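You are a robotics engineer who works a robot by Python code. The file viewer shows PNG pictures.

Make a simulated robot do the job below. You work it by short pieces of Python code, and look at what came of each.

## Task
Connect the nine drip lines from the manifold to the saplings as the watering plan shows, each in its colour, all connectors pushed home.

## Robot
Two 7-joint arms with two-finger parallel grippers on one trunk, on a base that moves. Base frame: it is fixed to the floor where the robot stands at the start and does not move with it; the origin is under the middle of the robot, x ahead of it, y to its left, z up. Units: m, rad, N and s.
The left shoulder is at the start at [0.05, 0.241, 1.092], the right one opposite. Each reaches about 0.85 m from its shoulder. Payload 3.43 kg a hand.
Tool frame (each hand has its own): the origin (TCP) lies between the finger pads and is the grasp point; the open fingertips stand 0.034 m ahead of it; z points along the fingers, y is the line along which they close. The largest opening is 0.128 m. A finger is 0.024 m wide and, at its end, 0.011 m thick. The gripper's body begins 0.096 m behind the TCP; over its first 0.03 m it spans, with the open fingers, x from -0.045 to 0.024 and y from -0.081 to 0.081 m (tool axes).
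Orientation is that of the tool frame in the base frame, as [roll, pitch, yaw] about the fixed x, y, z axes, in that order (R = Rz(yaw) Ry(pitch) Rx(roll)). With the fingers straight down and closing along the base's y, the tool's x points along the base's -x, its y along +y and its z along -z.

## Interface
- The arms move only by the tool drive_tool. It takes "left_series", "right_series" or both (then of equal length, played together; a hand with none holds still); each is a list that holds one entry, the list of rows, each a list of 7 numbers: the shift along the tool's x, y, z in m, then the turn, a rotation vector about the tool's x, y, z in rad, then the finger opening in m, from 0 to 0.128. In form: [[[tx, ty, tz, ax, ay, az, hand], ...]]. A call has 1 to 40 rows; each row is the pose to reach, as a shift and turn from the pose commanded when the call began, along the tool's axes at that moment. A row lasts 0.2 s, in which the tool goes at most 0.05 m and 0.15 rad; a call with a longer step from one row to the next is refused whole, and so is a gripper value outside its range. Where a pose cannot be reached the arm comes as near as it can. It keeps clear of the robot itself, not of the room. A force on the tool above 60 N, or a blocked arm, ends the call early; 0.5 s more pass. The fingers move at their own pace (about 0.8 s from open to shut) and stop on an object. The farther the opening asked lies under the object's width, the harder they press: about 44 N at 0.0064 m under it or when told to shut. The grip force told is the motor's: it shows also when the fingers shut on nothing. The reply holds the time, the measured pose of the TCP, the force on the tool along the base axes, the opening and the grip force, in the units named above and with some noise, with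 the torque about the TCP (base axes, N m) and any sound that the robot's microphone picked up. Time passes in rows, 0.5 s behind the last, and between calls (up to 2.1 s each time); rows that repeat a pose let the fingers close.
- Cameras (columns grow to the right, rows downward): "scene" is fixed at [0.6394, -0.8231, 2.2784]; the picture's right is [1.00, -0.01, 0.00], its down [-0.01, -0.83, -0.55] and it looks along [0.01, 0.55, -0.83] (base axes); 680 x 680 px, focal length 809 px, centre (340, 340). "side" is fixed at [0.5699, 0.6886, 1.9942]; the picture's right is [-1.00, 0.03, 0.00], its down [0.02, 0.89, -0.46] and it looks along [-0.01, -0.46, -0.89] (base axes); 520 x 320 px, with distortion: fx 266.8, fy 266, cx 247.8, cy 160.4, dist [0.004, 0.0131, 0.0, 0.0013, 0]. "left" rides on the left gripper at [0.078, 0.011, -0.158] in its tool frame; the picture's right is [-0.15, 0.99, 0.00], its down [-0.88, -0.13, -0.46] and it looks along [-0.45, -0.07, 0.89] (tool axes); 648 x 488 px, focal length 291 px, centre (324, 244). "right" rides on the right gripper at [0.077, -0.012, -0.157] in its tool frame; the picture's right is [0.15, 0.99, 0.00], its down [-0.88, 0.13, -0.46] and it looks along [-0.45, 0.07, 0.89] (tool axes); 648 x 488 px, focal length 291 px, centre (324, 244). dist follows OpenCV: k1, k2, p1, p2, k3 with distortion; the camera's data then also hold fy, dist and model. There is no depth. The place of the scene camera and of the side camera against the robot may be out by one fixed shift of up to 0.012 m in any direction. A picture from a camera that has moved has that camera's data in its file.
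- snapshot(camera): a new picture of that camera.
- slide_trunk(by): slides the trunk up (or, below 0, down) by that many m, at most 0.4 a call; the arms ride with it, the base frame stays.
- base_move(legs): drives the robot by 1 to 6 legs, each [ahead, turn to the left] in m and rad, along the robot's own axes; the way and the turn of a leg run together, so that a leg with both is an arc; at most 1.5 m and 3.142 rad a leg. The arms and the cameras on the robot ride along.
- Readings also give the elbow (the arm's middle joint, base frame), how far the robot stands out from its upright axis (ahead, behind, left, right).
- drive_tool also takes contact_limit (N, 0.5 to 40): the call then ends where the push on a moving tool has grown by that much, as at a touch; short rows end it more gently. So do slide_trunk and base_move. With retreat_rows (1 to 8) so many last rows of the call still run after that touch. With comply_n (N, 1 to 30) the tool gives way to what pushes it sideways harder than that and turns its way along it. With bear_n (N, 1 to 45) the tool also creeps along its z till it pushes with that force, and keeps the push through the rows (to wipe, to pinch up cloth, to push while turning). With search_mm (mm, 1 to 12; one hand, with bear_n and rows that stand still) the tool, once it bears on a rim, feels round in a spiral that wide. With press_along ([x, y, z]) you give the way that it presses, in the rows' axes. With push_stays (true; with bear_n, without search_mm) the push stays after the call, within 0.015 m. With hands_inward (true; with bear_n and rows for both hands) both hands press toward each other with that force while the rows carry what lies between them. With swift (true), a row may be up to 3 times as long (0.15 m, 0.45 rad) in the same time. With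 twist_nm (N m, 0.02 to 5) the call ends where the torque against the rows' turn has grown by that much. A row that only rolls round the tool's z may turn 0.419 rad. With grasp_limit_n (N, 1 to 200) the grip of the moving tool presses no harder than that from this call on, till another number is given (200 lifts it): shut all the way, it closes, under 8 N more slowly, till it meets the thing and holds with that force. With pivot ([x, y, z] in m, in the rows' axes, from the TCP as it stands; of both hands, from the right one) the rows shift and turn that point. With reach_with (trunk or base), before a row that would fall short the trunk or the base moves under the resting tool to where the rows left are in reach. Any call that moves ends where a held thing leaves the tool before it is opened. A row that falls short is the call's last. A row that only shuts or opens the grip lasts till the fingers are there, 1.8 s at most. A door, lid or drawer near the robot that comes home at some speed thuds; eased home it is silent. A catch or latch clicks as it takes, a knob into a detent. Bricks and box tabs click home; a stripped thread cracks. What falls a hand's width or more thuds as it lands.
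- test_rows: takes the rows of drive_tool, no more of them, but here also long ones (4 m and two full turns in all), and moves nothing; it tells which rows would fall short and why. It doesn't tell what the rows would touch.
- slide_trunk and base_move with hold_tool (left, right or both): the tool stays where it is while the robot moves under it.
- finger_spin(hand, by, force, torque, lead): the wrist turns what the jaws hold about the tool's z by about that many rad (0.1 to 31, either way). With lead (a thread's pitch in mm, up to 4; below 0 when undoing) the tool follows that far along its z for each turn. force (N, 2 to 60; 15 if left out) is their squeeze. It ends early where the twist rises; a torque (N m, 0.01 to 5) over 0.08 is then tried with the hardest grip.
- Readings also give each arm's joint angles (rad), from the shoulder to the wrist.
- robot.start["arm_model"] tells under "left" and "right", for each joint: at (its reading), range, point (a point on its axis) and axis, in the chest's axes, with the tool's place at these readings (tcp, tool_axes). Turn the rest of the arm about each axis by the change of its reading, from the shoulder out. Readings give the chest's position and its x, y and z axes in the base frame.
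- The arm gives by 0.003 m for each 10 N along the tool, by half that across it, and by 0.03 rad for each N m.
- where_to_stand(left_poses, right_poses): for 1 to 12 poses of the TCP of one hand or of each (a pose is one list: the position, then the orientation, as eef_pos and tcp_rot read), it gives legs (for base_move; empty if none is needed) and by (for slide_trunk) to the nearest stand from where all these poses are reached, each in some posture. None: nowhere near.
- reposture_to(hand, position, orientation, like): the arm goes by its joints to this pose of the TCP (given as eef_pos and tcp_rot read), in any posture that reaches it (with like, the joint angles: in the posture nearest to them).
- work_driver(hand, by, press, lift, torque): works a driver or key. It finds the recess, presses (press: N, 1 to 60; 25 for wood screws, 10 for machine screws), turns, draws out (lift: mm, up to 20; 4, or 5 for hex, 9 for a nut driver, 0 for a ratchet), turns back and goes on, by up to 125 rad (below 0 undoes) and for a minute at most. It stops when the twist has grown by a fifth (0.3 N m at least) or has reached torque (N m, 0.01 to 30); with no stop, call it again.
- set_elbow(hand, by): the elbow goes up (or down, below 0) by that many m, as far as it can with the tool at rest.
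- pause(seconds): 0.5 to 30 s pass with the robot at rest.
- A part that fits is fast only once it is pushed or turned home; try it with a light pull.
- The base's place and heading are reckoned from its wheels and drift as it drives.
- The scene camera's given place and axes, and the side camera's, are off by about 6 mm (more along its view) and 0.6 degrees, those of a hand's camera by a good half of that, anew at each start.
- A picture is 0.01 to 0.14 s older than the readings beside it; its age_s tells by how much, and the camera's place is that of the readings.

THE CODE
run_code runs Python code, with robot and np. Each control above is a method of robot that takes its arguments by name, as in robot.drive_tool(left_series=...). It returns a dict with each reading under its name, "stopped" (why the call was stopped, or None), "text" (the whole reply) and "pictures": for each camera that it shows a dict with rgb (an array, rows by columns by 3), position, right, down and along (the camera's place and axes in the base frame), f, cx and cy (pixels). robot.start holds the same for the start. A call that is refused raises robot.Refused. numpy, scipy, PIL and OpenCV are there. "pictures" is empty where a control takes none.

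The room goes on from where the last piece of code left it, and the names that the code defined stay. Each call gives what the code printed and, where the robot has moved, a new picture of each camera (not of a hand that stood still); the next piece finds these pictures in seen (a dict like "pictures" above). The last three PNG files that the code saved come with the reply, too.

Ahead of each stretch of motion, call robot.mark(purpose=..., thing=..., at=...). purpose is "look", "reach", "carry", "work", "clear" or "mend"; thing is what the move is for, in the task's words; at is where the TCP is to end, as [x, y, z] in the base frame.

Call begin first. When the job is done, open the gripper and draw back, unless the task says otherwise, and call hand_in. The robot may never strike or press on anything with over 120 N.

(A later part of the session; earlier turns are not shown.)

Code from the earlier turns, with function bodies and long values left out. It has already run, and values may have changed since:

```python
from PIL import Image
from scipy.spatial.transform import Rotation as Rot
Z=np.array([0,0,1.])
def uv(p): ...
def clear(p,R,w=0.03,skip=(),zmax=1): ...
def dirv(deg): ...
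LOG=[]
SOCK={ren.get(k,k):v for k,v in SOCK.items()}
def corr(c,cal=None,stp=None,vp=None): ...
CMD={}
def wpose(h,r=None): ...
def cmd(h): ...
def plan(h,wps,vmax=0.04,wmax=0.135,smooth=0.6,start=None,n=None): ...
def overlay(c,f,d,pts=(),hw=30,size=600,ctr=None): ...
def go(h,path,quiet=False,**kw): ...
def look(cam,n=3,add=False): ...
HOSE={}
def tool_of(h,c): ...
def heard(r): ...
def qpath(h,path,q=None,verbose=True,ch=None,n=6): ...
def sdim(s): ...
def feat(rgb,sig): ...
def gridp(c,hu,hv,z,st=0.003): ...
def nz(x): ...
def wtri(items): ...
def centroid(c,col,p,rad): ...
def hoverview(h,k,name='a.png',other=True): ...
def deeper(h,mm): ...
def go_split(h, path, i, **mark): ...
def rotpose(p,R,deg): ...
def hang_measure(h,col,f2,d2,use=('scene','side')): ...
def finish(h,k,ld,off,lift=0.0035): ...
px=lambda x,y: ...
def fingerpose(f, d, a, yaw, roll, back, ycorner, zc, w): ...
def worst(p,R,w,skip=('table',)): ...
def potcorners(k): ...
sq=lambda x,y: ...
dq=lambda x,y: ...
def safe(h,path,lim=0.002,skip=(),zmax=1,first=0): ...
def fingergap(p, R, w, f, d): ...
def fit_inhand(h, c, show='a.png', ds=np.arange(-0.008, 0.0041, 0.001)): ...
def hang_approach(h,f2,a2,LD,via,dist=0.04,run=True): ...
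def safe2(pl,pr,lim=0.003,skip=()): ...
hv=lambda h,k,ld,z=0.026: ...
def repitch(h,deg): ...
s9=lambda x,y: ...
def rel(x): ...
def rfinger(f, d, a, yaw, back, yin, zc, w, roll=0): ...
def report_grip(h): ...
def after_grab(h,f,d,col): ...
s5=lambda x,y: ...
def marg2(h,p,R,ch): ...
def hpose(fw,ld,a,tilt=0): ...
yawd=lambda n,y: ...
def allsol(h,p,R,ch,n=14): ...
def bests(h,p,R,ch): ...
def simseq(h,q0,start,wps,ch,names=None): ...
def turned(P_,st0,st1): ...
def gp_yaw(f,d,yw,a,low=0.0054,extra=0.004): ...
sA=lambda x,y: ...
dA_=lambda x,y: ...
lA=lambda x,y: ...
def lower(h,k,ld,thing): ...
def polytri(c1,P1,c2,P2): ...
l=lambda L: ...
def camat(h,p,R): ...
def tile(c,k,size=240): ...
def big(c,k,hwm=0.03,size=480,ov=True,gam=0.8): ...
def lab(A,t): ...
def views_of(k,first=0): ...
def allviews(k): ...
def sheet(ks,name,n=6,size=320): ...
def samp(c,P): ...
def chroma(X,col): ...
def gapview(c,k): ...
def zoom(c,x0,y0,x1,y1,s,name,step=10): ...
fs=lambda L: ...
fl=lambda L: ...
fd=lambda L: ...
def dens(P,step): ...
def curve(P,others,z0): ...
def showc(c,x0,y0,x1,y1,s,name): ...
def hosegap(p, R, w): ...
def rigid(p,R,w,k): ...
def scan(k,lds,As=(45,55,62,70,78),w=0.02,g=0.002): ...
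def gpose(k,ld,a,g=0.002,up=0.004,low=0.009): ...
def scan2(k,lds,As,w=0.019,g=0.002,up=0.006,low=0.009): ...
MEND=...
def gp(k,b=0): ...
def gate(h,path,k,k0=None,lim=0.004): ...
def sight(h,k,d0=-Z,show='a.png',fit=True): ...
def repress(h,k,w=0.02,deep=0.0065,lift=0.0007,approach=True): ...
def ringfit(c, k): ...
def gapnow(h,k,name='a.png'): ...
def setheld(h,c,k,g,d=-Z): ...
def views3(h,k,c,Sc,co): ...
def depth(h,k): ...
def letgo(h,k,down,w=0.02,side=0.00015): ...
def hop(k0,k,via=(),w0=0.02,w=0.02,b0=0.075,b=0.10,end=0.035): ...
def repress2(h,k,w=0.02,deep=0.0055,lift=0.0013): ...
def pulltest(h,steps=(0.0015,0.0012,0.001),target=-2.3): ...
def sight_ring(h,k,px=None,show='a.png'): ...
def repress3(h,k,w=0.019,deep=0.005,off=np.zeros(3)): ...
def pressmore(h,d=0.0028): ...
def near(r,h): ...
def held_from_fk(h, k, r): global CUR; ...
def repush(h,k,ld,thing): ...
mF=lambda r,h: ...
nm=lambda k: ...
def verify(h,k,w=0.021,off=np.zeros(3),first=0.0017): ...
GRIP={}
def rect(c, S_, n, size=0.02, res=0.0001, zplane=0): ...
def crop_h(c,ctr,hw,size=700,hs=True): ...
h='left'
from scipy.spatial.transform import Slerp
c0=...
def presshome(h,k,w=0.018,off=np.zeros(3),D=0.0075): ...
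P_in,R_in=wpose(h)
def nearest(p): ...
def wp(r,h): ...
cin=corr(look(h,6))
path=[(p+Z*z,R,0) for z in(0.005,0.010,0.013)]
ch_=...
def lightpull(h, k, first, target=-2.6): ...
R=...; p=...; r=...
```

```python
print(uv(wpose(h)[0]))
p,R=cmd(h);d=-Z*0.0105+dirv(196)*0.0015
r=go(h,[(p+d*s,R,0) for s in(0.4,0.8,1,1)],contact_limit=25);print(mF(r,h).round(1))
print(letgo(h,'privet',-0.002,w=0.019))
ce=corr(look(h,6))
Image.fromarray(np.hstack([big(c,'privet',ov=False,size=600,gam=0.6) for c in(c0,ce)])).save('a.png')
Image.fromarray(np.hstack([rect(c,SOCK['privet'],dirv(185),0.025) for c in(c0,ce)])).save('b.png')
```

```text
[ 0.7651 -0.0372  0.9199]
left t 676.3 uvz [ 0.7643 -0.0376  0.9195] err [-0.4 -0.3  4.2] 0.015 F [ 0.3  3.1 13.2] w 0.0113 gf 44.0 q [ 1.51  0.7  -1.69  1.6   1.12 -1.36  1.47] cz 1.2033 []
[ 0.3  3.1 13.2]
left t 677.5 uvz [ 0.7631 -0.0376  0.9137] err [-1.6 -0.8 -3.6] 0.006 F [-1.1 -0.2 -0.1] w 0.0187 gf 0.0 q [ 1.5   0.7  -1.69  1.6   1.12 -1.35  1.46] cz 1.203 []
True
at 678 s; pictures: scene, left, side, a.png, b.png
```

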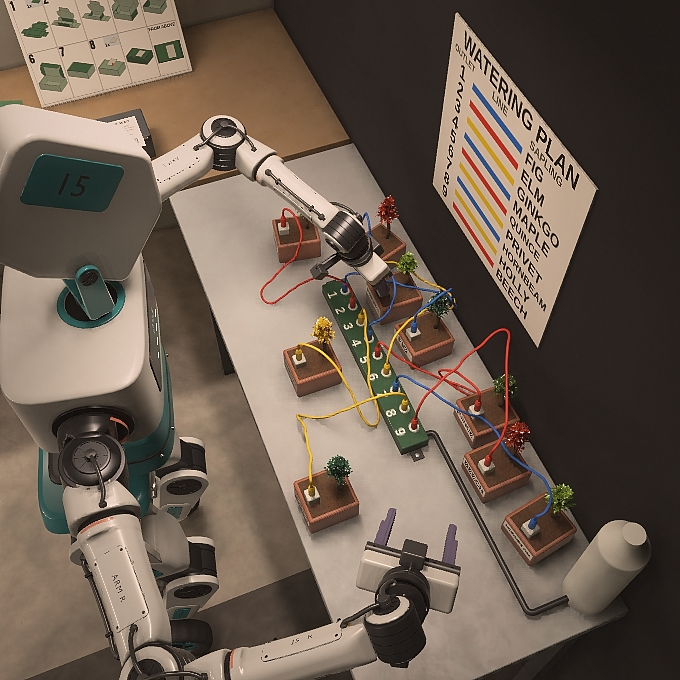

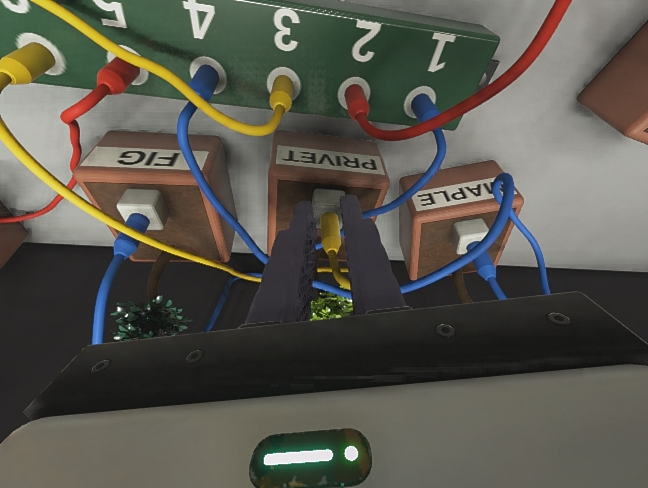

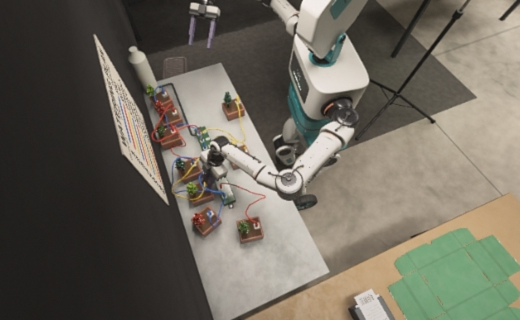

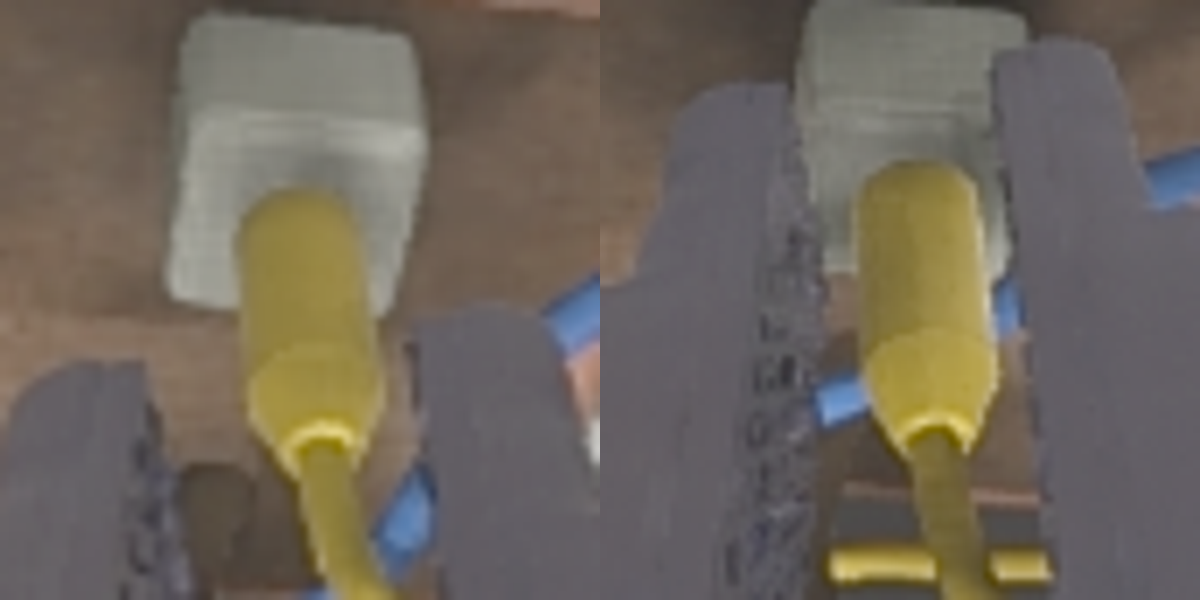

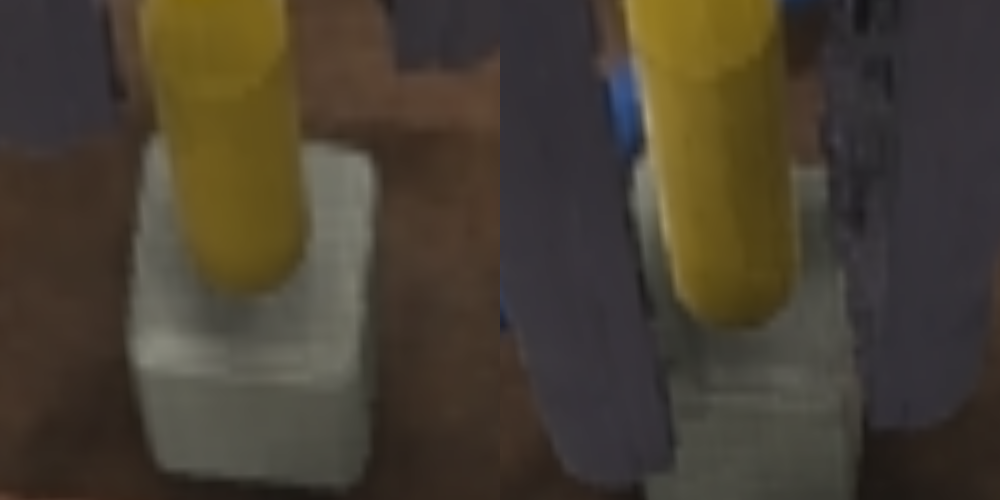

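```python
for i in list(range(150,153))+list(range(180,199)):
    r=LOG[i];print(i,uv(np.array(r.get('left_mean force',r['left_contact_force']))).round(1),'mean' if 'left_mean force' in r else '',r['left_ft_torque'],r['left_eef_pos'][2])
scan2('fig',[120,150,165,180,195,210,225],[55,62,70,78],g=0.0002,up=0.005,w=0.018)
scan2('maple',[120,150,165,180,195,210,225],[55,62,70,78],g=0.0002,up=0.005,w=0.018)
scan2('m7',[90,110,150,165,180,195,210,225],[55,62,70,78],g=0.0002,up=0.005,w=0.018)
scan2('m2',[90,110,130,150,165,180,195,210,225],[55,62,70,78],g=0.0002,up=0.005,w=0.018)
```

```text
150 [1.5 1.3 0.5] mean [0.08, -0.02, 0.02] 0.8696
151 [ 1.2  1.6 -0.2] mean [0.14, 0.12, 0.04] 0.8699
152 [-0.7  4.1 -0.1] mean [0.19, 0.2, 0.04] 0.8725
180 [-0.5 -0.5  0.2]  [-0.02, -0.03, 0.0] 0.8779
181 [-3.7  0.8 12.6] mean [0.13, -0.12, 0.01] 0.8682
182 [-1.   0.9  3.2] mean [0.11, -0.06, 0.01] 0.8684
183 [-0.2  0.1  0.5] mean [0.02, 0.0, -0.01] 0.8685
184 [0.2 0.3 0.2] mean [0.03, 0.15, 0.04] 0.869
185 [ 1.1 -1.  -0.5] mean [-0.04, 0.08, -0.02] 0.8705
186 [ 1.9 -0.6  0.2] mean [-0.07, -0.02, -0.01] 0.8709
187 [ 1.9 -1.2 -0.1] mean [-0.1, 0.02, -0.06] 0.8717
188 [-0.9 -0.1  0.4] mean [-0.04, 0.06, -0.04] 0.8758
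189 [1.9 0.2 0. ] mean [0.03, -0.03, 0.02] 0.8759
190 [0.6 2.1 0. ] mean [0.12, -0.02, 0.05] 0.8779
191 [-2.6  2.3 13.9] mean [0.23, -0.19, 0.01] 0.8687
192 [ 2.4 -1.2  0.2] mean [-0.05, -0.13, -0.03] 0.869
193 [ 2.4 -2.1  0.2] mean [-0.01, -0.11, -0.02] 0.8691
194 [ 4.  -2.4 -0.3] mean [-0.05, -0.16, -0.06] 0.8691
195 [ 4.9 -3.8 -0.4] mean [-0.11, -0.18, -0.04] 0.871
196 [ 4.5 -1.6 -0.4] mean [-0.02, -0.07, -0.01] 0.8714
197 [ 0.1  1.  -0.3] mean [0.05, 0.17, 0.05] 0.8749
198 [-2.5  2.1 -0.1] mean [0.02, 0.18, 0.03] 0.8781
fig 120  | 55:  -7 y6  11 tree_priv | 62:  -5 y6  19 tree_fig | 70:  -4 y6  16 tree_fig | 78:  -1 y6  14 tree_fig
fig 150  | 55:  -7 y6  26 tree_fig | 62:  -7 y6  27 tree_fig | 70:  -6 y6  25 tree_fig | 78:  -4 y6  22 tree_fig
fig 165  | 55:  -8 y6 -13 tree_gink | 62:  -8 y6   7 tree_gink | 70:  -7 y6  29 pot_fig | 78:  -6 y6  27 tree_fig
fig 180  | 55:  -7 y6 -13 tree_gink | 62:  -7 y6   7 tree_gink | 70:  -7 y6  29 pot_fig | 78:  -6 y6  28 pot_fig
fig 195  | 55:  -6 y6  27 tree_gink | 62:  -6 y6  29 pot_fig | 70:  -5 y6  29 pot_fig | 78:  -5 y6  28 tree_fig
fig 210  | 55:  -3 y6  27 tree_fig | 62:  -2 y6  27 tree_fig | 70:  -2 y6  26 tree_fig | 78:  -2 y6  23 tree_fig
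fig 225  | 55:  -2 y6  24 tree_fig | 62:  -1 y6  23 tree_fig | 70:  -1 y6  22 tree_fig | 78:  -1 y6  18 tree_fig
maple 120  | 55: -10 b4  18 tree_mapl | 62: -11 b4  16 tree_mapl | 70:  -9 b4  12 tree_mapl | 78:  -6 b4   9 tree_mapl
maple 150  | 55:   1 b4  27 tree_mapl | 62:  -3 b4  26 tree_mapl | 70:  -7 b4  23 tree_mapl | 78: -11 b4  18 tree_mapl
maple 165  | 55:   6 b4  22 tree_elm | 62:   3 b4  29 pot_maple | 70:  -1 b4  27 tree_mapl | 78:  -7 b4  23 tree_mapl
maple 180  | 55:   6 b4  23 tree_elm | 62:   4 b4  29 pot_maple | 70:   1 b4  29 pot_maple | 78:  -4 b4  28 tree_mapl
maple 195  | 55:   5 b4  29 pot_maple | 62:   4 b4  29 pot_maple | 70:   2 b4  29 pot_maple | 78:  -2 b4  28 pot_maple
maple 210  | 55:   4 b4  29 pot_maple | 62:   4 b4  29 pot_maple | 70:   2 b4  29 pot_maple | 78:  -1 b4  28 pot_maple
maple 225  | 55:   4 b4  27 tree_priv | 62:   4 b4  28 tree_priv | 70:   3 b4  29 pot_maple | 78:   1 b4  25 tree_mapl
m7 90  | 55:   1 b1b  -8 plug_fig | 62:   3 b1b  -0 plug_fig | 70:   5 b7   9 plug_m6 | 78:   2 b7  16 plug_m6
m7 110  | 55:  -2 y6 -14 tree_gink | 62:   5 y6  -4 plug_m6 | 70:   6 b7   3 plug_m6 | 78:   3 b7  10 plug_m6
m7 150  | 55:  -7 y3  -9 tree_gink | 62:   7 b7  -4 tree_gink | 70:   7 b7  -3 tree_gink | 78:   6 b7  10 plug_m6
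m7 165  | 55:   7 b7 -22 tree_gink | 62:   7 b7  -1 tree_gink | 70:   7 b7  15 plug_m6 | 78:   6 b7  16 plug_m6
m7 180  | 55:   7 b7   3 tree_gink | 62:   7 b7   5 tree_gink | 70:   7 b7  15 tree_gink | 78:   7 b7  16 plug_m6
m7 195  | 55:  -1 y8  15 plug_m8 | 62:   3 y8  15 plug_m8 | 70:   6 b7  15 plug_m8 | 78:   6 b7  16 plug_m8
m7 210  | 55:  -8 y8  10 plug_m8 | 62:  -3 y8  11 plug_m8 | 70:   3 y8  10 plug_m8 | 78:   5 b7  10 plug_m8
m7 225  | 55: -11 y8   3 plug_m8 | 62:  -4 y8   3 plug_m8 | 70:   3 y8   3 plug_m8 | 78:   4 b7   6 plug_m8
m2 90  | 55: -11 b1  -9 tree_elm | 62: -10 b1   4 plug_m1 | 70:  -6 r2   9 plug_m1 | 78: -11 r2  16 plug_m1
m2 110  | 55:  -8 b1  -6 plug_m1 | 62: -10 r2  -4 plug_m1 | 70: -10 r2   3 plug_m1 | 78:  -7 r2  10 plug_m1
m2 130  | 55:  -4 r2  -0 plug_m1 | 62:  -1 r2  -0 plug_m1 | 70:   1 r2   1 plug_m1 | 78:   2 r2   6 plug_m1
m2 150  | 55:  -4 r2  10 plug_m1 | 62:  -4 r2  11 plug_m1 | 70:  -2 r2  10 plug_m1 | 78:   0 r2  10 plug_m1
m2 165  | 55:  -7 r2  15 plug_m1 | 62: -11 r2  15 plug_m1 | 70: -10 r2  15 plug_m1 | 78:  -6 r2  16 plug_m1
m2 180  | 55:   1 r2   3 tree_gink | 62:  -3 r2   4 tree_gink | 70:  -9 r2  15 tree_gink | 78: -11 r2  16 plug_m1
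m2 195  | 55:   4 r2 -22 tree_gink | 62:   3 r2  -2 tree_gink | 70:  -3 r2  15 plug_m3 | 78:  -9 r2  16 plug_m3
m2 210  | 55:   4 r2  -9 tree_gink | 62:   4 r2  -4 tree_gink | 70:   2 r2  -3 tree_gink | 78:  -5 r2  10 plug_m3
m2 225  | 55:  -6 y3 -25 tree_gink | 62:   4 r2 -39 tree_gink | 70:   3 r2 -29 tree_gink | 78:   1 r2  -3 tree_gink
at 678 s; pictures: none, as the robot has not moved
```

```python
scan2('m2',[120,126,132,138,197,201,205],[66,70,74,78,82],g=0.0002,up=0.006,w=0.017)
scan2('m7',[180,186,192],[72,76,80],g=0.0002,up=0.006,w=0.018)
MEND['fig']=(210,64,0.0002,0.005);MEND['m7']=(186,76,0.0002,0.006);MEND['maple']=(190,60,0.0002,0.005);MEND['elm']=(168,60,0.0005,0.005);MEND['m1']=(139,55,0.001,0.005)
for k in('fig','m7','maple','elm','m1'):
    p0,R0=cmd(h);pg,Rg=gp(k);sl=Slerp([0,1],Rot.from_matrix([R0,Rg]))
    o=qpath(h,[(p0+(pg-pg*0-p0)*s+Z*0.08*np.sin(np.pi*s),sl(s).as_matrix(),0.02) for s in np.linspace(0,1,10)],verbose=False)
    print(k,o[-1].round(2),o[:,7].max().round(3),o[:,8].min().round(3))
print([j['range'] for j in robot.start['arm_model']['left']['joints']] if 'joints' in robot.start['arm_model']['left'] else robot.start['arm_model']['left'].keys())
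```

```text
m2 120  | 66:  -7 r2  -3 plug_m1 | 70:  -5 r2   0 plug_m1 | 74:  -4 r2   4 plug_m1 | 78:  -3 r2   8 plug_m1 | 82:  -1 r2  12 plug_m1
m2 126  | 66:  -3 r2  -1 plug_m1 | 70:  -2 r2   1 plug_m1 | 74:  -1 r2   3 plug_m1 | 78:  -0 r2   7 plug_m1 | 82:   1 r2  10 plug_m1
m2 132  | 66:   2 r2   2 plug_m1 | 70:   2 r2   3 plug_m1 | 74:   3 r2   4 plug_m1 | 78:   3 r2   7 plug_m1 | 82:   3 r2   9 plug_m1
m2 138  | 66:   2 r2   5 plug_m1 | 70:   2 r2   5 plug_m1 | 74:   2 r2   6 plug_m1 | 78:   2 r2   7 plug_m1 | 82:   2 r2   9 plug_m1
m2 197  | 66:   1 r2  13 tree_gink | 70:  -2 r2  15 plug_m3 | 74:  -6 r2  15 plug_m3 | 78:  -9 r2  16 plug_m3 | 82: -11 r2  15 plug_m3
m2 201  | 66:   2 r2  14 plug_m3 | 70:  -1 r2  14 plug_m3 | 74:  -4 r2  15 plug_m3 | 78:  -7 r2  14 plug_m3 | 82: -10 r2  14 plug_m3
m2 205  | 66:   2 r2   8 tree_gink | 70:   1 r2  10 tree_gink | 74:  -3 r2  13 plug_m3 | 78:  -6 r2  12 plug_m3 | 82:  -9 r2  12 plug_m3
m7 180  | 72:   7 b7  17 plug_m6 | 76:   7 b7  17 plug_m6 | 80:   7 b7  16 plug_m6
m7 186  | 72:   7 b7  16 plug_m8 | 76:   6 b7  16 plug_m8 | 80:   6 b7  16 plug_m8
m7 192  | 72:   6 b7  15 plug_m8 | 76:   6 b7  15 plug_m8 | 80:   6 b7  16 plug_m8
fig [ 1.5   0.19 -1.7   1.16  1.11 -1.49  1.75  0.    0.1 ] 0.0 0.099
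m7 [ 1.41  0.12 -1.67  1.21  1.22 -1.37  1.45  0.    0.07] 0.0 0.066
maple [ 1.41  1.04 -1.6   1.71  0.98 -1.18  1.18  0.    0.14] 0.0 0.111
elm [ 1.33  1.82 -1.65  2.14  1.22 -0.79  0.45  0.    0.17] 0.0 0.111
m1 [ 1.21  1.28 -1.61  1.92  1.19 -0.65  0.25  0.    0.09] 0.0 0.094
dict_keys(['at', 'range', 'point', 'axis', 'slides', 'tcp', 'tool_axes'])
at 678 s; pictures: none, as the robot has not moved
```

```python
def hop2(h,k,via=(),w0=0.019,w=0.019,b0=0.07,b=0.09,end=0.04,vmax=0.032):
    p,R=cmd(h);return plan(h,[(p-R[:,2]*b0,R,w0)]+list(via)+[(*gp(k,b),w),(*gp(k,end),w)],vmax=vmax,smooth=0.5)
def showk(h,k,name='a.png'):
    c=corr(look(h,6))
    if k[1:].isdigit(): c=ringfit(c,k)
    g=dict(c,rgb=np.clip(255*(np.clip(c['rgb'],0,255)/255.)**0.75,0,255).astype(np.uint8))
    Image.fromarray(np.hstack([overlay(g,SOCK[k]+Z*MEND[k][2],-Z,[SOCK[k]],hw=36,size=600),big(c,k,ov=False,size=600)])).save(name)
    print('mm per tile px %.3f'%((SOCK[k]-c['position'])@c['along']/c['f']*1000*72/600));return c
def hopgo(h,k,k0,path):
    print([(int(hosegap(p,R,w)[0]*1000),str(hosegap(p,R,w)[1])) for p,R,w in path])
    if not gate(h,path,k,k0): print('GATE');return None
    robot.mark(purpose='reach',thing='drip line connector at '+nm(k),at=gp(k)[0].tolist())
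    go(h,path);return showk(h,k)
path=hop2(h,'fig',b0=0.08,b=0.085)
c0=hopgo(h,'fig','privet',path)
```

```text
[(-1, 'b1'), (13, 'y6b'), (30, 'y6b'), (47, 'y6b'), (51, 'b1b'), (33, 'b1b'), (28, 'b1b'), (14, 'b1b'), (9, 'y6')]
hose gap -0.002 b1 at row 0
[[ 0.    1.52  0.7  -1.67  1.62  1.13 -1.39  1.46  0.    0.12]
 [ 4.    1.64  0.47 -1.64  1.56  1.21 -1.58  1.69  0.    0.16]
 [ 8.    1.58  0.2  -1.7   1.23  1.18 -1.54  1.79  0.    0.13]] maxerr 0.0 minclear 0.12
9 rows; least clearance 0.030 tree_privet at row 0
left t 679.8 uvz [ 0.7641 -0.1798  0.9547] err [-0.4 -0.5 -2.9] 0.002 F [-1.1  1.1 -0.1] w 0.0187 gf 0.0 q [ 1.57  0.2  -1.68  1.24  1.16 -1.56  1.78] cz 1.1995 []
mm per tile px 0.101
at 680 s; pictures: scene, left, side, a.png
```

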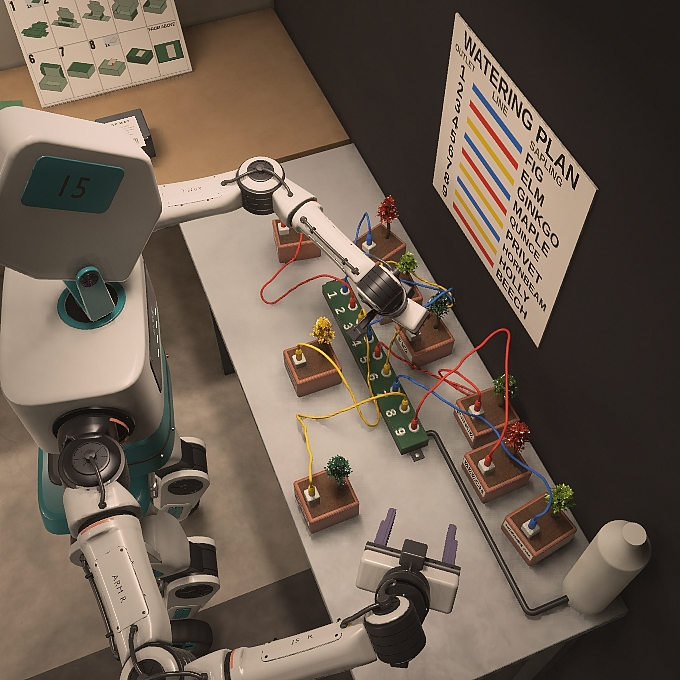

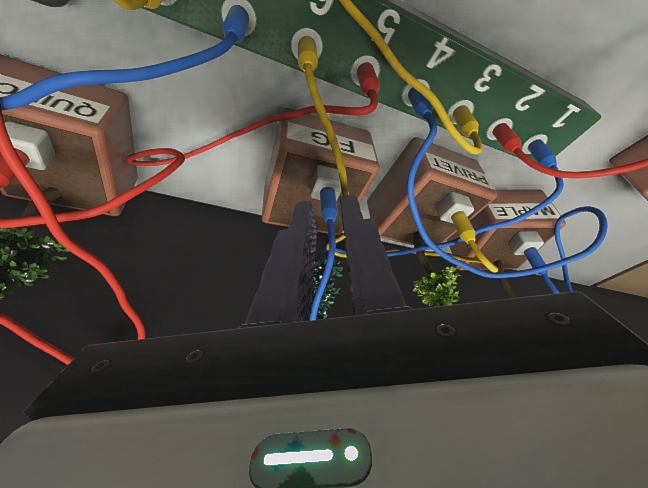

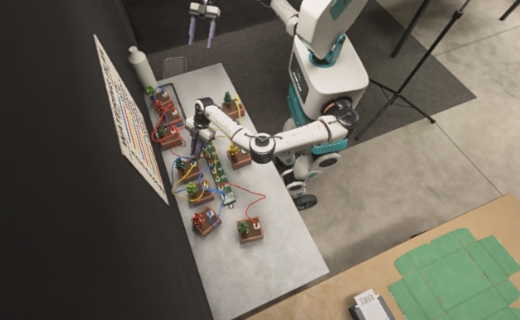

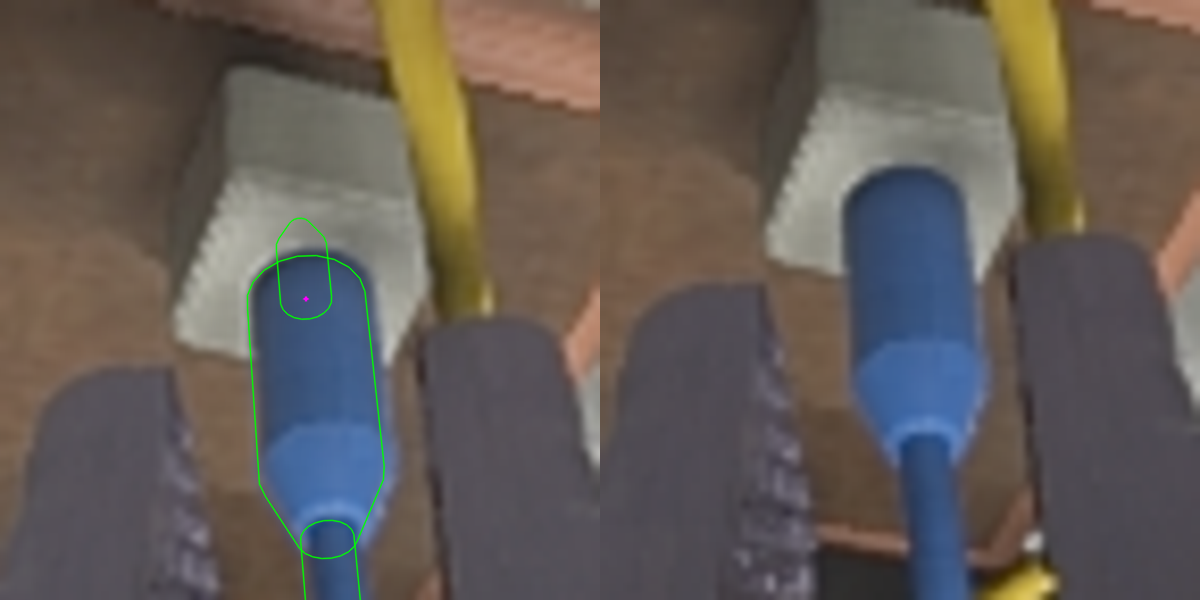

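```python
k='fig';p,R=tool_of(h,c0);CMD[h]=(p,R)
f_=dirv(210);s_=c0['right']*[1,1,0];s_-=f_*(s_@f_);s_/=np.linalg.norm(s_)
off=s_*0.0008+f_*0.001
pg,Rg=gp(k);pg=pg+off
P1=pg+f_*0.024-s_*0.010+Z*0.027;P2=pg+f_*0.022-s_*0.010+Z*0.003;P3=pg+f_*0.018+Z*0.001
path=[((p+P1)/2,Rg,0.006),(P1,Rg,0.006),(P1-Z*0.005,Rg,0.006),((P1+P2)/2-Z*0.003,Rg,0.006),(P2,Rg,0.006),((P2+P3)/2,Rg,0.018),(P3,Rg,0.018),(P3,Rg,0.018)]
print([(int(hosegap(p,R,w)[0]*1000),str(hosegap(p,R,w)[1])) for p,R,w in path])
print([clear(p,R,w,skip=tuple(HOSE))for p,R,w in path])
if gate(h,path,k):
    r=go(h,path,contact_limit=6);c1=showk(h,k)
```

```text
[(8, 'y6'), (11, 'y6'), (10, 'y6'), (10, 'y6'), (3, 'y6'), (0, 'y6'), (-4, 'y6'), (-4, 'y6')]
[(np.float64(0.006956344080438842), 'plug_fig'), (np.float64(0.010109665674590089), 'plug_fig'), (np.float64(0.010109665674590089), 'plug_fig'), (np.float64(0.009114802180123602), 'plug_fig'), (np.float64(0.008120504165909082), 'plug_fig'), (np.float64(0.007810333817332471), 'plug_fig'), (np.float64(0.007937725841581911), 'plug_fig'), (np.float64(0.007937725841581911), 'plug_fig')]
hose gap -0.005 y6 at row 6
[[ 0.    1.56  0.19 -1.68  1.23  1.16 -1.56  1.79  0.    0.12]
 [ 3.    1.53  0.16 -1.69  1.2   1.14 -1.53  1.79  0.    0.11]
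 [ 7.    1.51  0.2  -1.69  1.23  1.11 -1.52  1.8   0.    0.1 ]] maxerr 0.0 minclear 0.097
8 rows; least clearance 0.030 pot_fig at row 6
left t 682.1 uvz [ 0.7644 -0.1801  0.9222] err [ 1.6 -0.7 -0.5] 0.003 F [ 0.6  0.3 -0.5] w 0.018 gf 0.1 q [ 1.53  0.19 -1.72  1.22  1.14 -1.5   1.8 ] cz 1.1976 []
mm per tile px 0.092
at 682 s; pictures: scene, left, side, a.png
```

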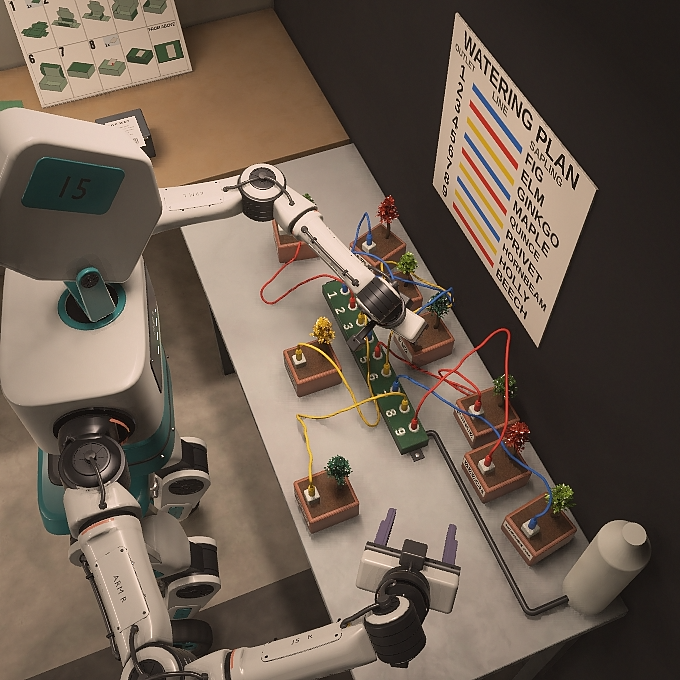

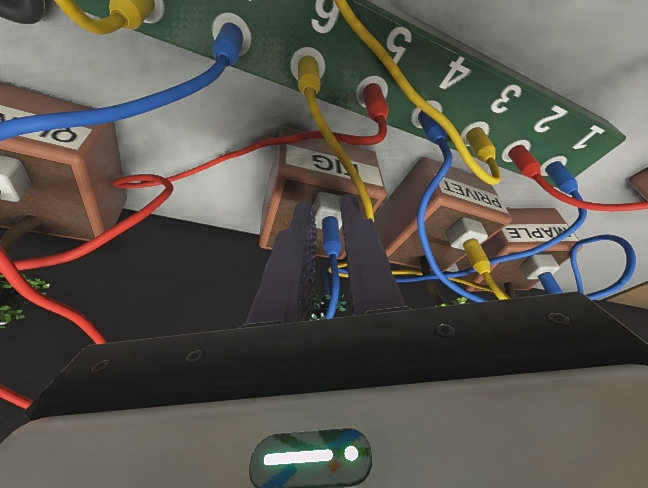

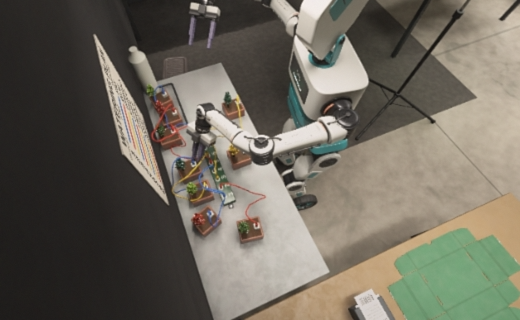

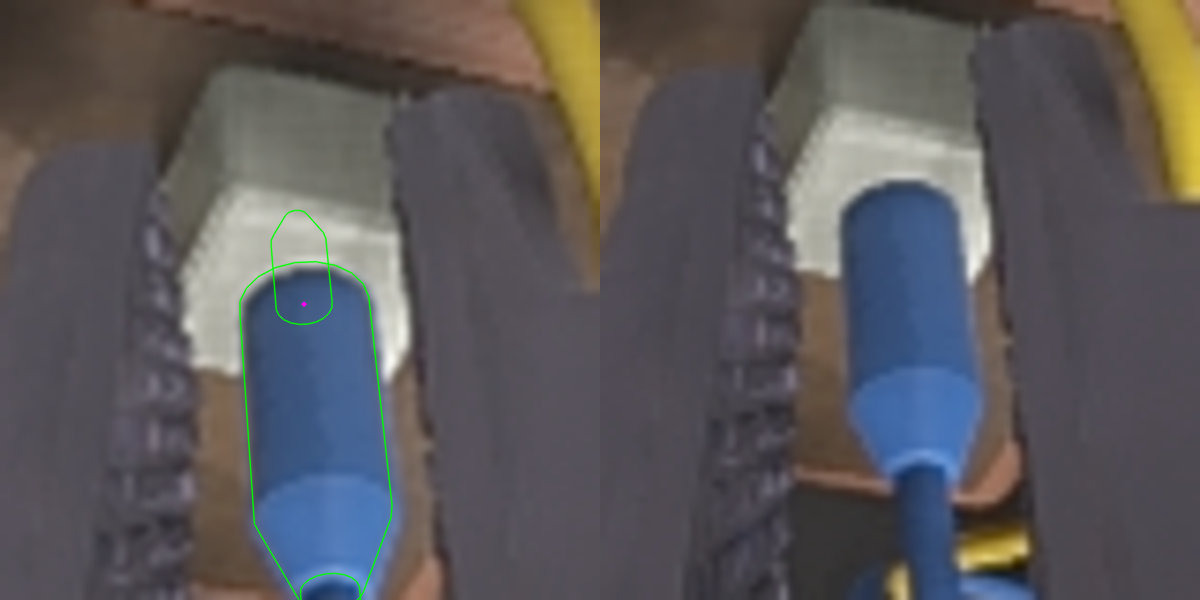

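```python
def verify2(h,k,c=None,w=0.019,off=np.zeros(3),first=0.0018,straight=False,hard=False):
    if c is not None: CMD[h]=tool_of(h,c)
    ld,a,g,up=MEND[k];p,R=gp(k);p=p+off;p0,R0=cmd(h);lat=(p-p0)-((p-p0)@R[:,2])*R[:,2]
    path=plan(h,[(p,R,w)] if straight else [(p0+lat*0.9+(p-p0-lat)*0.3,R,w),(p,R,w)],vmax=0.012)
    if not gate(h,path,k): return 'gate'
    r=go(h,path+[(p,R,0)],contact_limit=8);z0=wpose(h)[0][2];GRIP[k]=wpose(h)
    if r['stopped'] or not 0.009<r[h+'_gripper_width']<0.013: return 'CHECK'
    robot.mark(purpose='work',thing='light pull on the connector at '+nm(k)+', then press it home',at=p.tolist())
    tot=0;state='unsure';s=first
    for i in range(5):
        p,R=cmd(h);F=np.array(CUR.get(h+'_mean force',CUR[h+'_contact_force']));r=go(h,[(p+Z*s+F*[1,1,0]*0.00008,R,0)]*3,quiet=True);tot+=s;F=mF(r,h);dz=wpose(h)[0][2]-z0
        print('pulled %.1f rose %.1f'%(tot*1000,dz*1000),F.round(1),heard(r))
        if F[2]<-2.6 or (F[2]<-1.8 and dz<0.0005): state='holds';break
        if dz>0.0016: state='free';break
        s=float(np.clip((F[2]+2.6)*0.0005,0.0007,0.0015))
    if state!='holds': return state
    need=hard or dz>0.0004
    p,R=cmd(h);D=0.0075+g if need else 0.0035;d=-Z*(tot+D)+dirv(ld)*0.3*np.sin(np.radians(2*a))*D
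    if need:
        r=go(h,[(p+d*s,R,0) for s in(0.35,0.7,1,1,1)],contact_limit=30);F=mF(r,h);print('press',F.round(1),'sank %.1f'%((z0-wpose(h)[0][2])*1000))
        if F[2]<11: F,s_=pressmore(h)
        return 'done' if F[2]>=10 and letgo(h,k,-0.0045,w=w) else 'pressed?'
    robot.mark(purpose='clear',thing='drip line connector at '+nm(k),at=(p+d).tolist())
    r=go(h,[(p+d,R,0),(p+d,R,0),(p+d,R,w)]);return 'done' if r[h+'_gripper_width']>w-0.003 else 'shut?'
print(verify2(h,'fig',c1,w=0.018,off=s_*0.0003,straight=True))
c2=showk(h,'fig')
```

```text
hose gap -0.004 y6 at row 0
[[ 0.    1.53  0.2  -1.71  1.21  1.14 -1.5   1.78  0.    0.1 ]
 [ 1.    1.52  0.2  -1.71  1.19  1.13 -1.5   1.77  0.    0.1 ]
 [ 2.    1.52  0.2  -1.7   1.17  1.12 -1.49  1.75  0.    0.1 ]] maxerr 0.0 minclear 0.098
3 rows; least clearance 0.027 tree_fig at row 2
left t 683.9 uvz [ 0.7788 -0.1717  0.9208] err [-0.7 -1.4 -0.9] 0.002 F [ 0.5 -0.1 -0.5] w 0.0115 gf 44.2 q [ 1.52  0.2  -1.72  1.17  1.14 -1.48  1.75] cz 1.1977 []
pulled 1.8 rose 0.2 [-1.3  0.6 -3.8] []
left t 685.9 uvz [ 0.7789 -0.1721  0.9171] err [ 0.  -1.3 -1.1] 0.006 F [ 0.2 -0.2  0.5] w 0.0184 gf 0.1 q [ 1.52  0.19 -1.72  1.17  1.13 -1.48  1.76] cz 1.1976 []
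done
mm per tile px 0.086
at 686 s; pictures: scene, left, side, a.png
```

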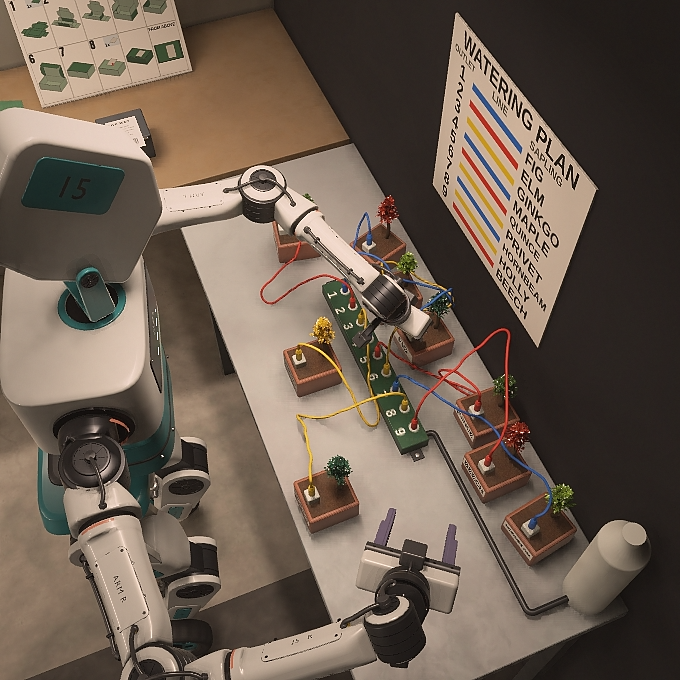

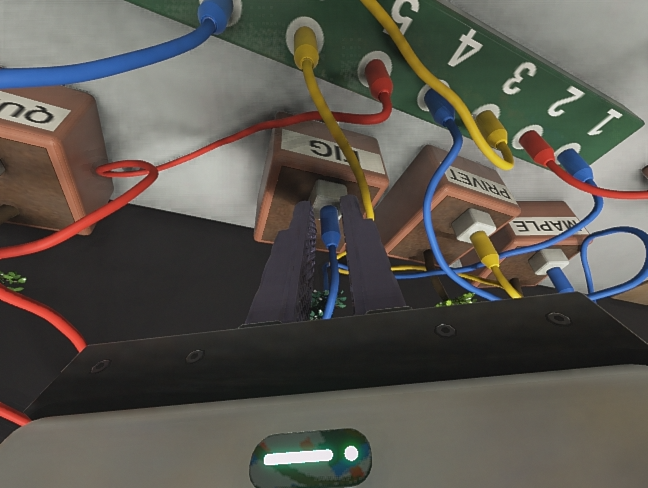

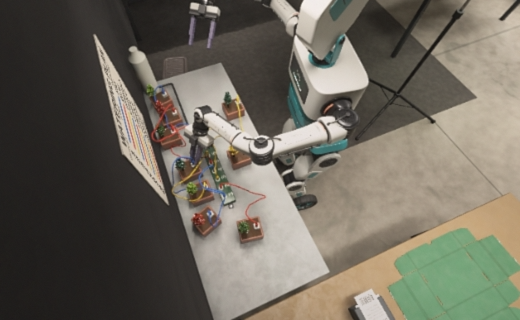

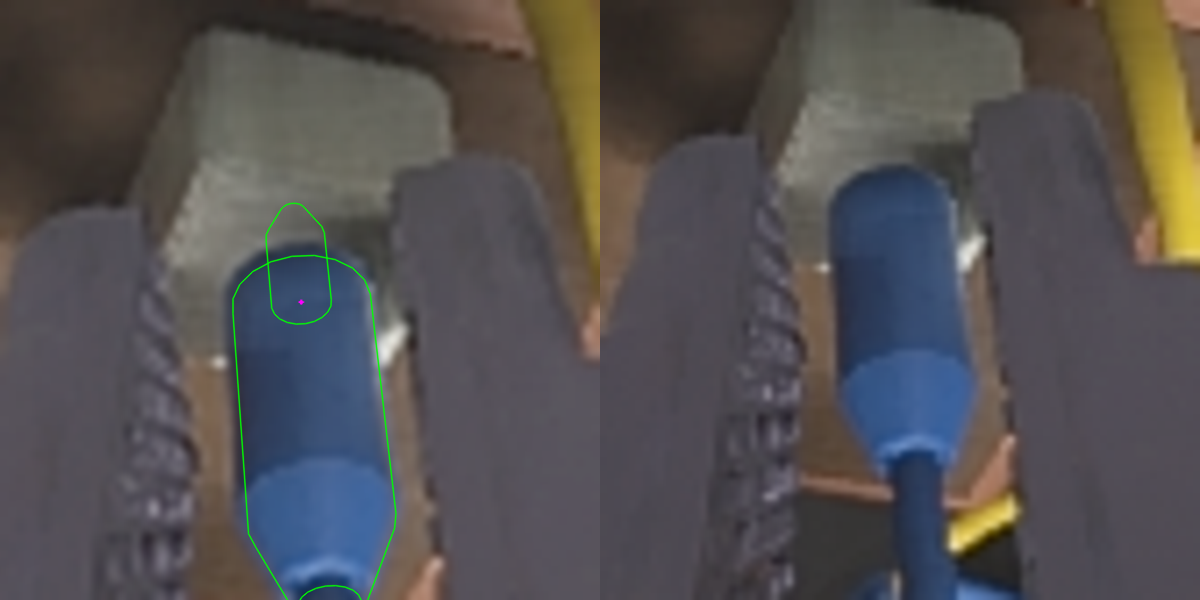

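```python
path=hop2(h,'m7',b0=0.06,b=0.085,end=0.04)
c0=hopgo(h,'m7','fig',path)
```

```text
[(-2, 'y6'), (6, 'y6'), (19, 'y6'), (24, 'y6'), (30, 'b7'), (22, 'b7'), (9, 'b7'), (7, 'b7')]
hose gap -0.003 y6 at row 0
[[ 0.    1.53  0.2  -1.7   1.2   1.14 -1.51  1.76  0.    0.11]
 [ 3.    1.6   0.19 -1.65  1.33  1.26 -1.55  1.68  0.    0.14]
 [ 7.    1.5   0.14 -1.66  1.3   1.29 -1.43  1.49  0.    0.1 ]] maxerr 0.0 minclear 0.098
8 rows; least clearance 0.018 plug_m8 at row 7
left t 688.0 uvz [ 0.6939 -0.2582  0.9127] err [-0.7 -3.2  1.2] 0.003 F [ 0.5 -0.5  0.4] w 0.0184 gf 0.0 q [ 1.48  0.14 -1.63  1.29  1.25 -1.45  1.49] cz 1.2001 []
mm per tile px 0.102
at 688 s; pictures: scene, left, side, a.png
```

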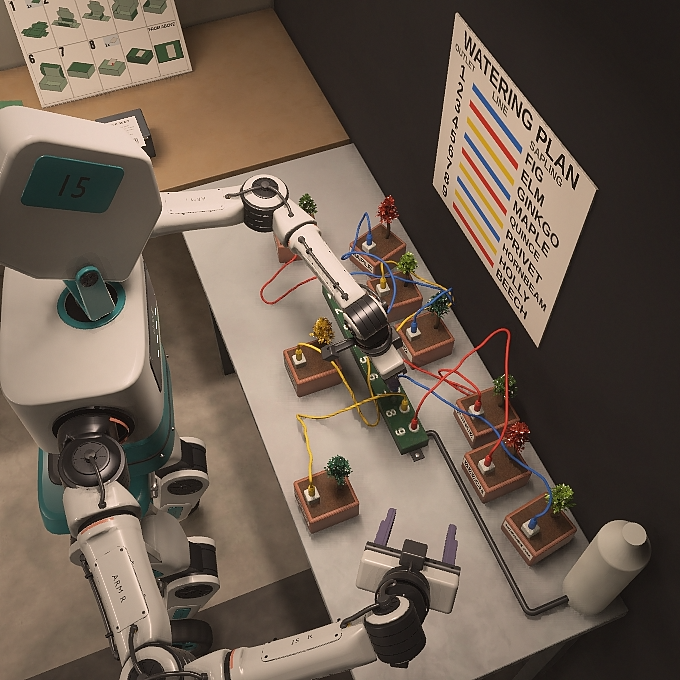

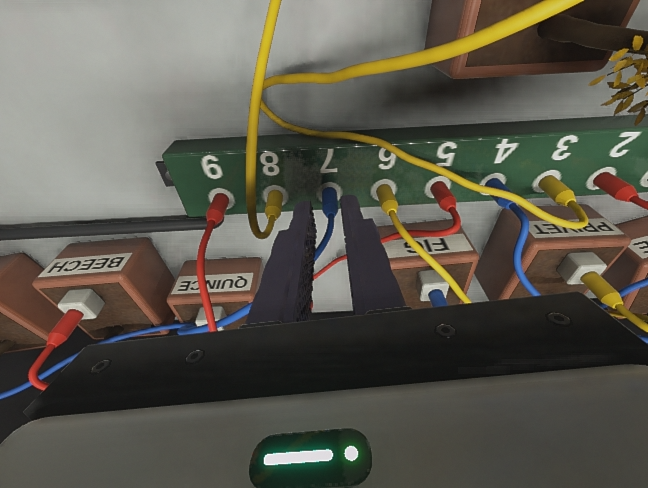

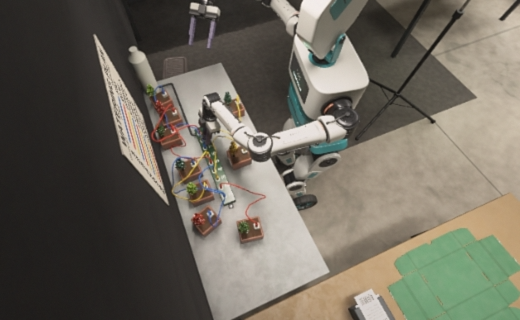

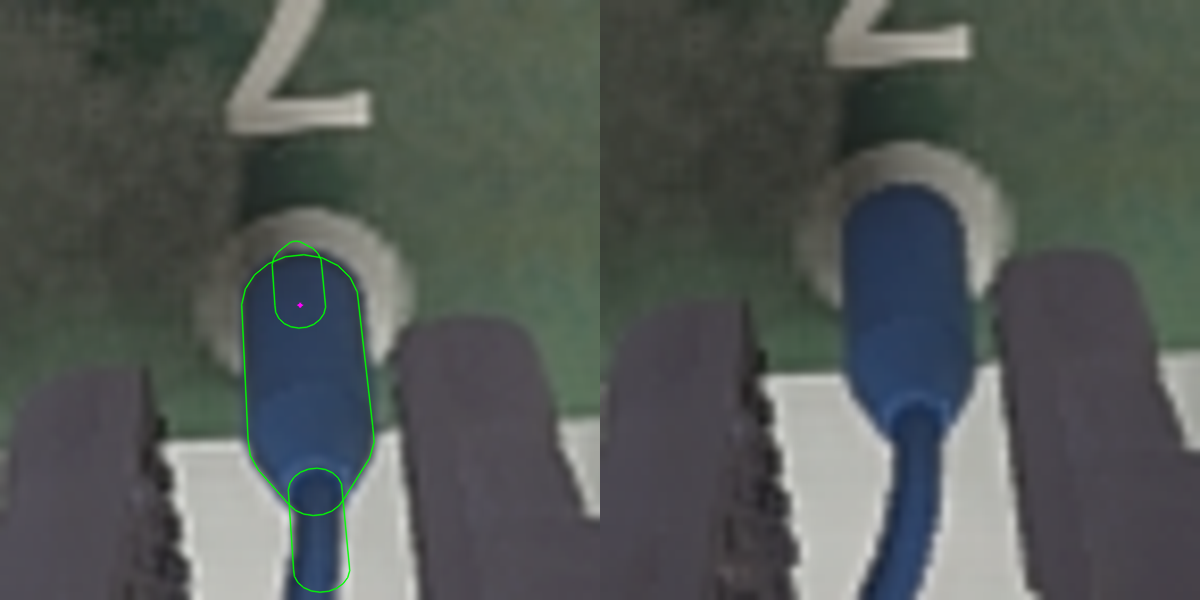

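```python
print((uv(tool_of(h,c0)[0]-wpose(h)[0])*1000).round(1),Rot.from_matrix(tool_of(h,c0)[1]@wpose(h)[1].T).magnitude())
print(verify2(h,'m7',c0,w=0.019,off=np.zeros(3),first=0.0016))
c2=showk(h,'m7')
```

```text
[-0.6  2.   0.3] 0.001211605608286088
hose gap 0.007 b7 at row 1
[[ 0.    1.47  0.14 -1.64  1.29  1.25 -1.45  1.49  0.    0.09]
 [ 2.    1.43  0.13 -1.65  1.25  1.22 -1.41  1.47  0.    0.08]
 [ 4.    1.4   0.12 -1.64  1.22  1.2  -1.39  1.45  0.    0.06]] maxerr 0.0 minclear 0.064
5 rows; least clearance 0.015 plug_m8 at row 4
left t 690.8 uvz [ 0.7057 -0.2553  0.8712] err [ 1.4 -1.4 -1.5] 0.008 F [-1.6  0.5  0.5] w 0.0113 gf 44.3 q [ 1.43  0.11 -1.68  1.2   1.24 -1.37  1.45] cz 1.1971 []
pulled 1.6 rose 0.0 [ 0.1  0.7 -2.2] []
left t 692.6 uvz [ 0.7054 -0.2545  0.8676] err [ 1.8 -0.5 -1.6] 0.005 F [ 0.1 -0.6 -0.4] w 0.0183 gf 0.0 q [ 1.42  0.12 -1.68  1.21  1.24 -1.36  1.45] cz 1.197 []
done
mm per tile px 0.085
at 693 s; pictures: scene, left, side, a.png
```

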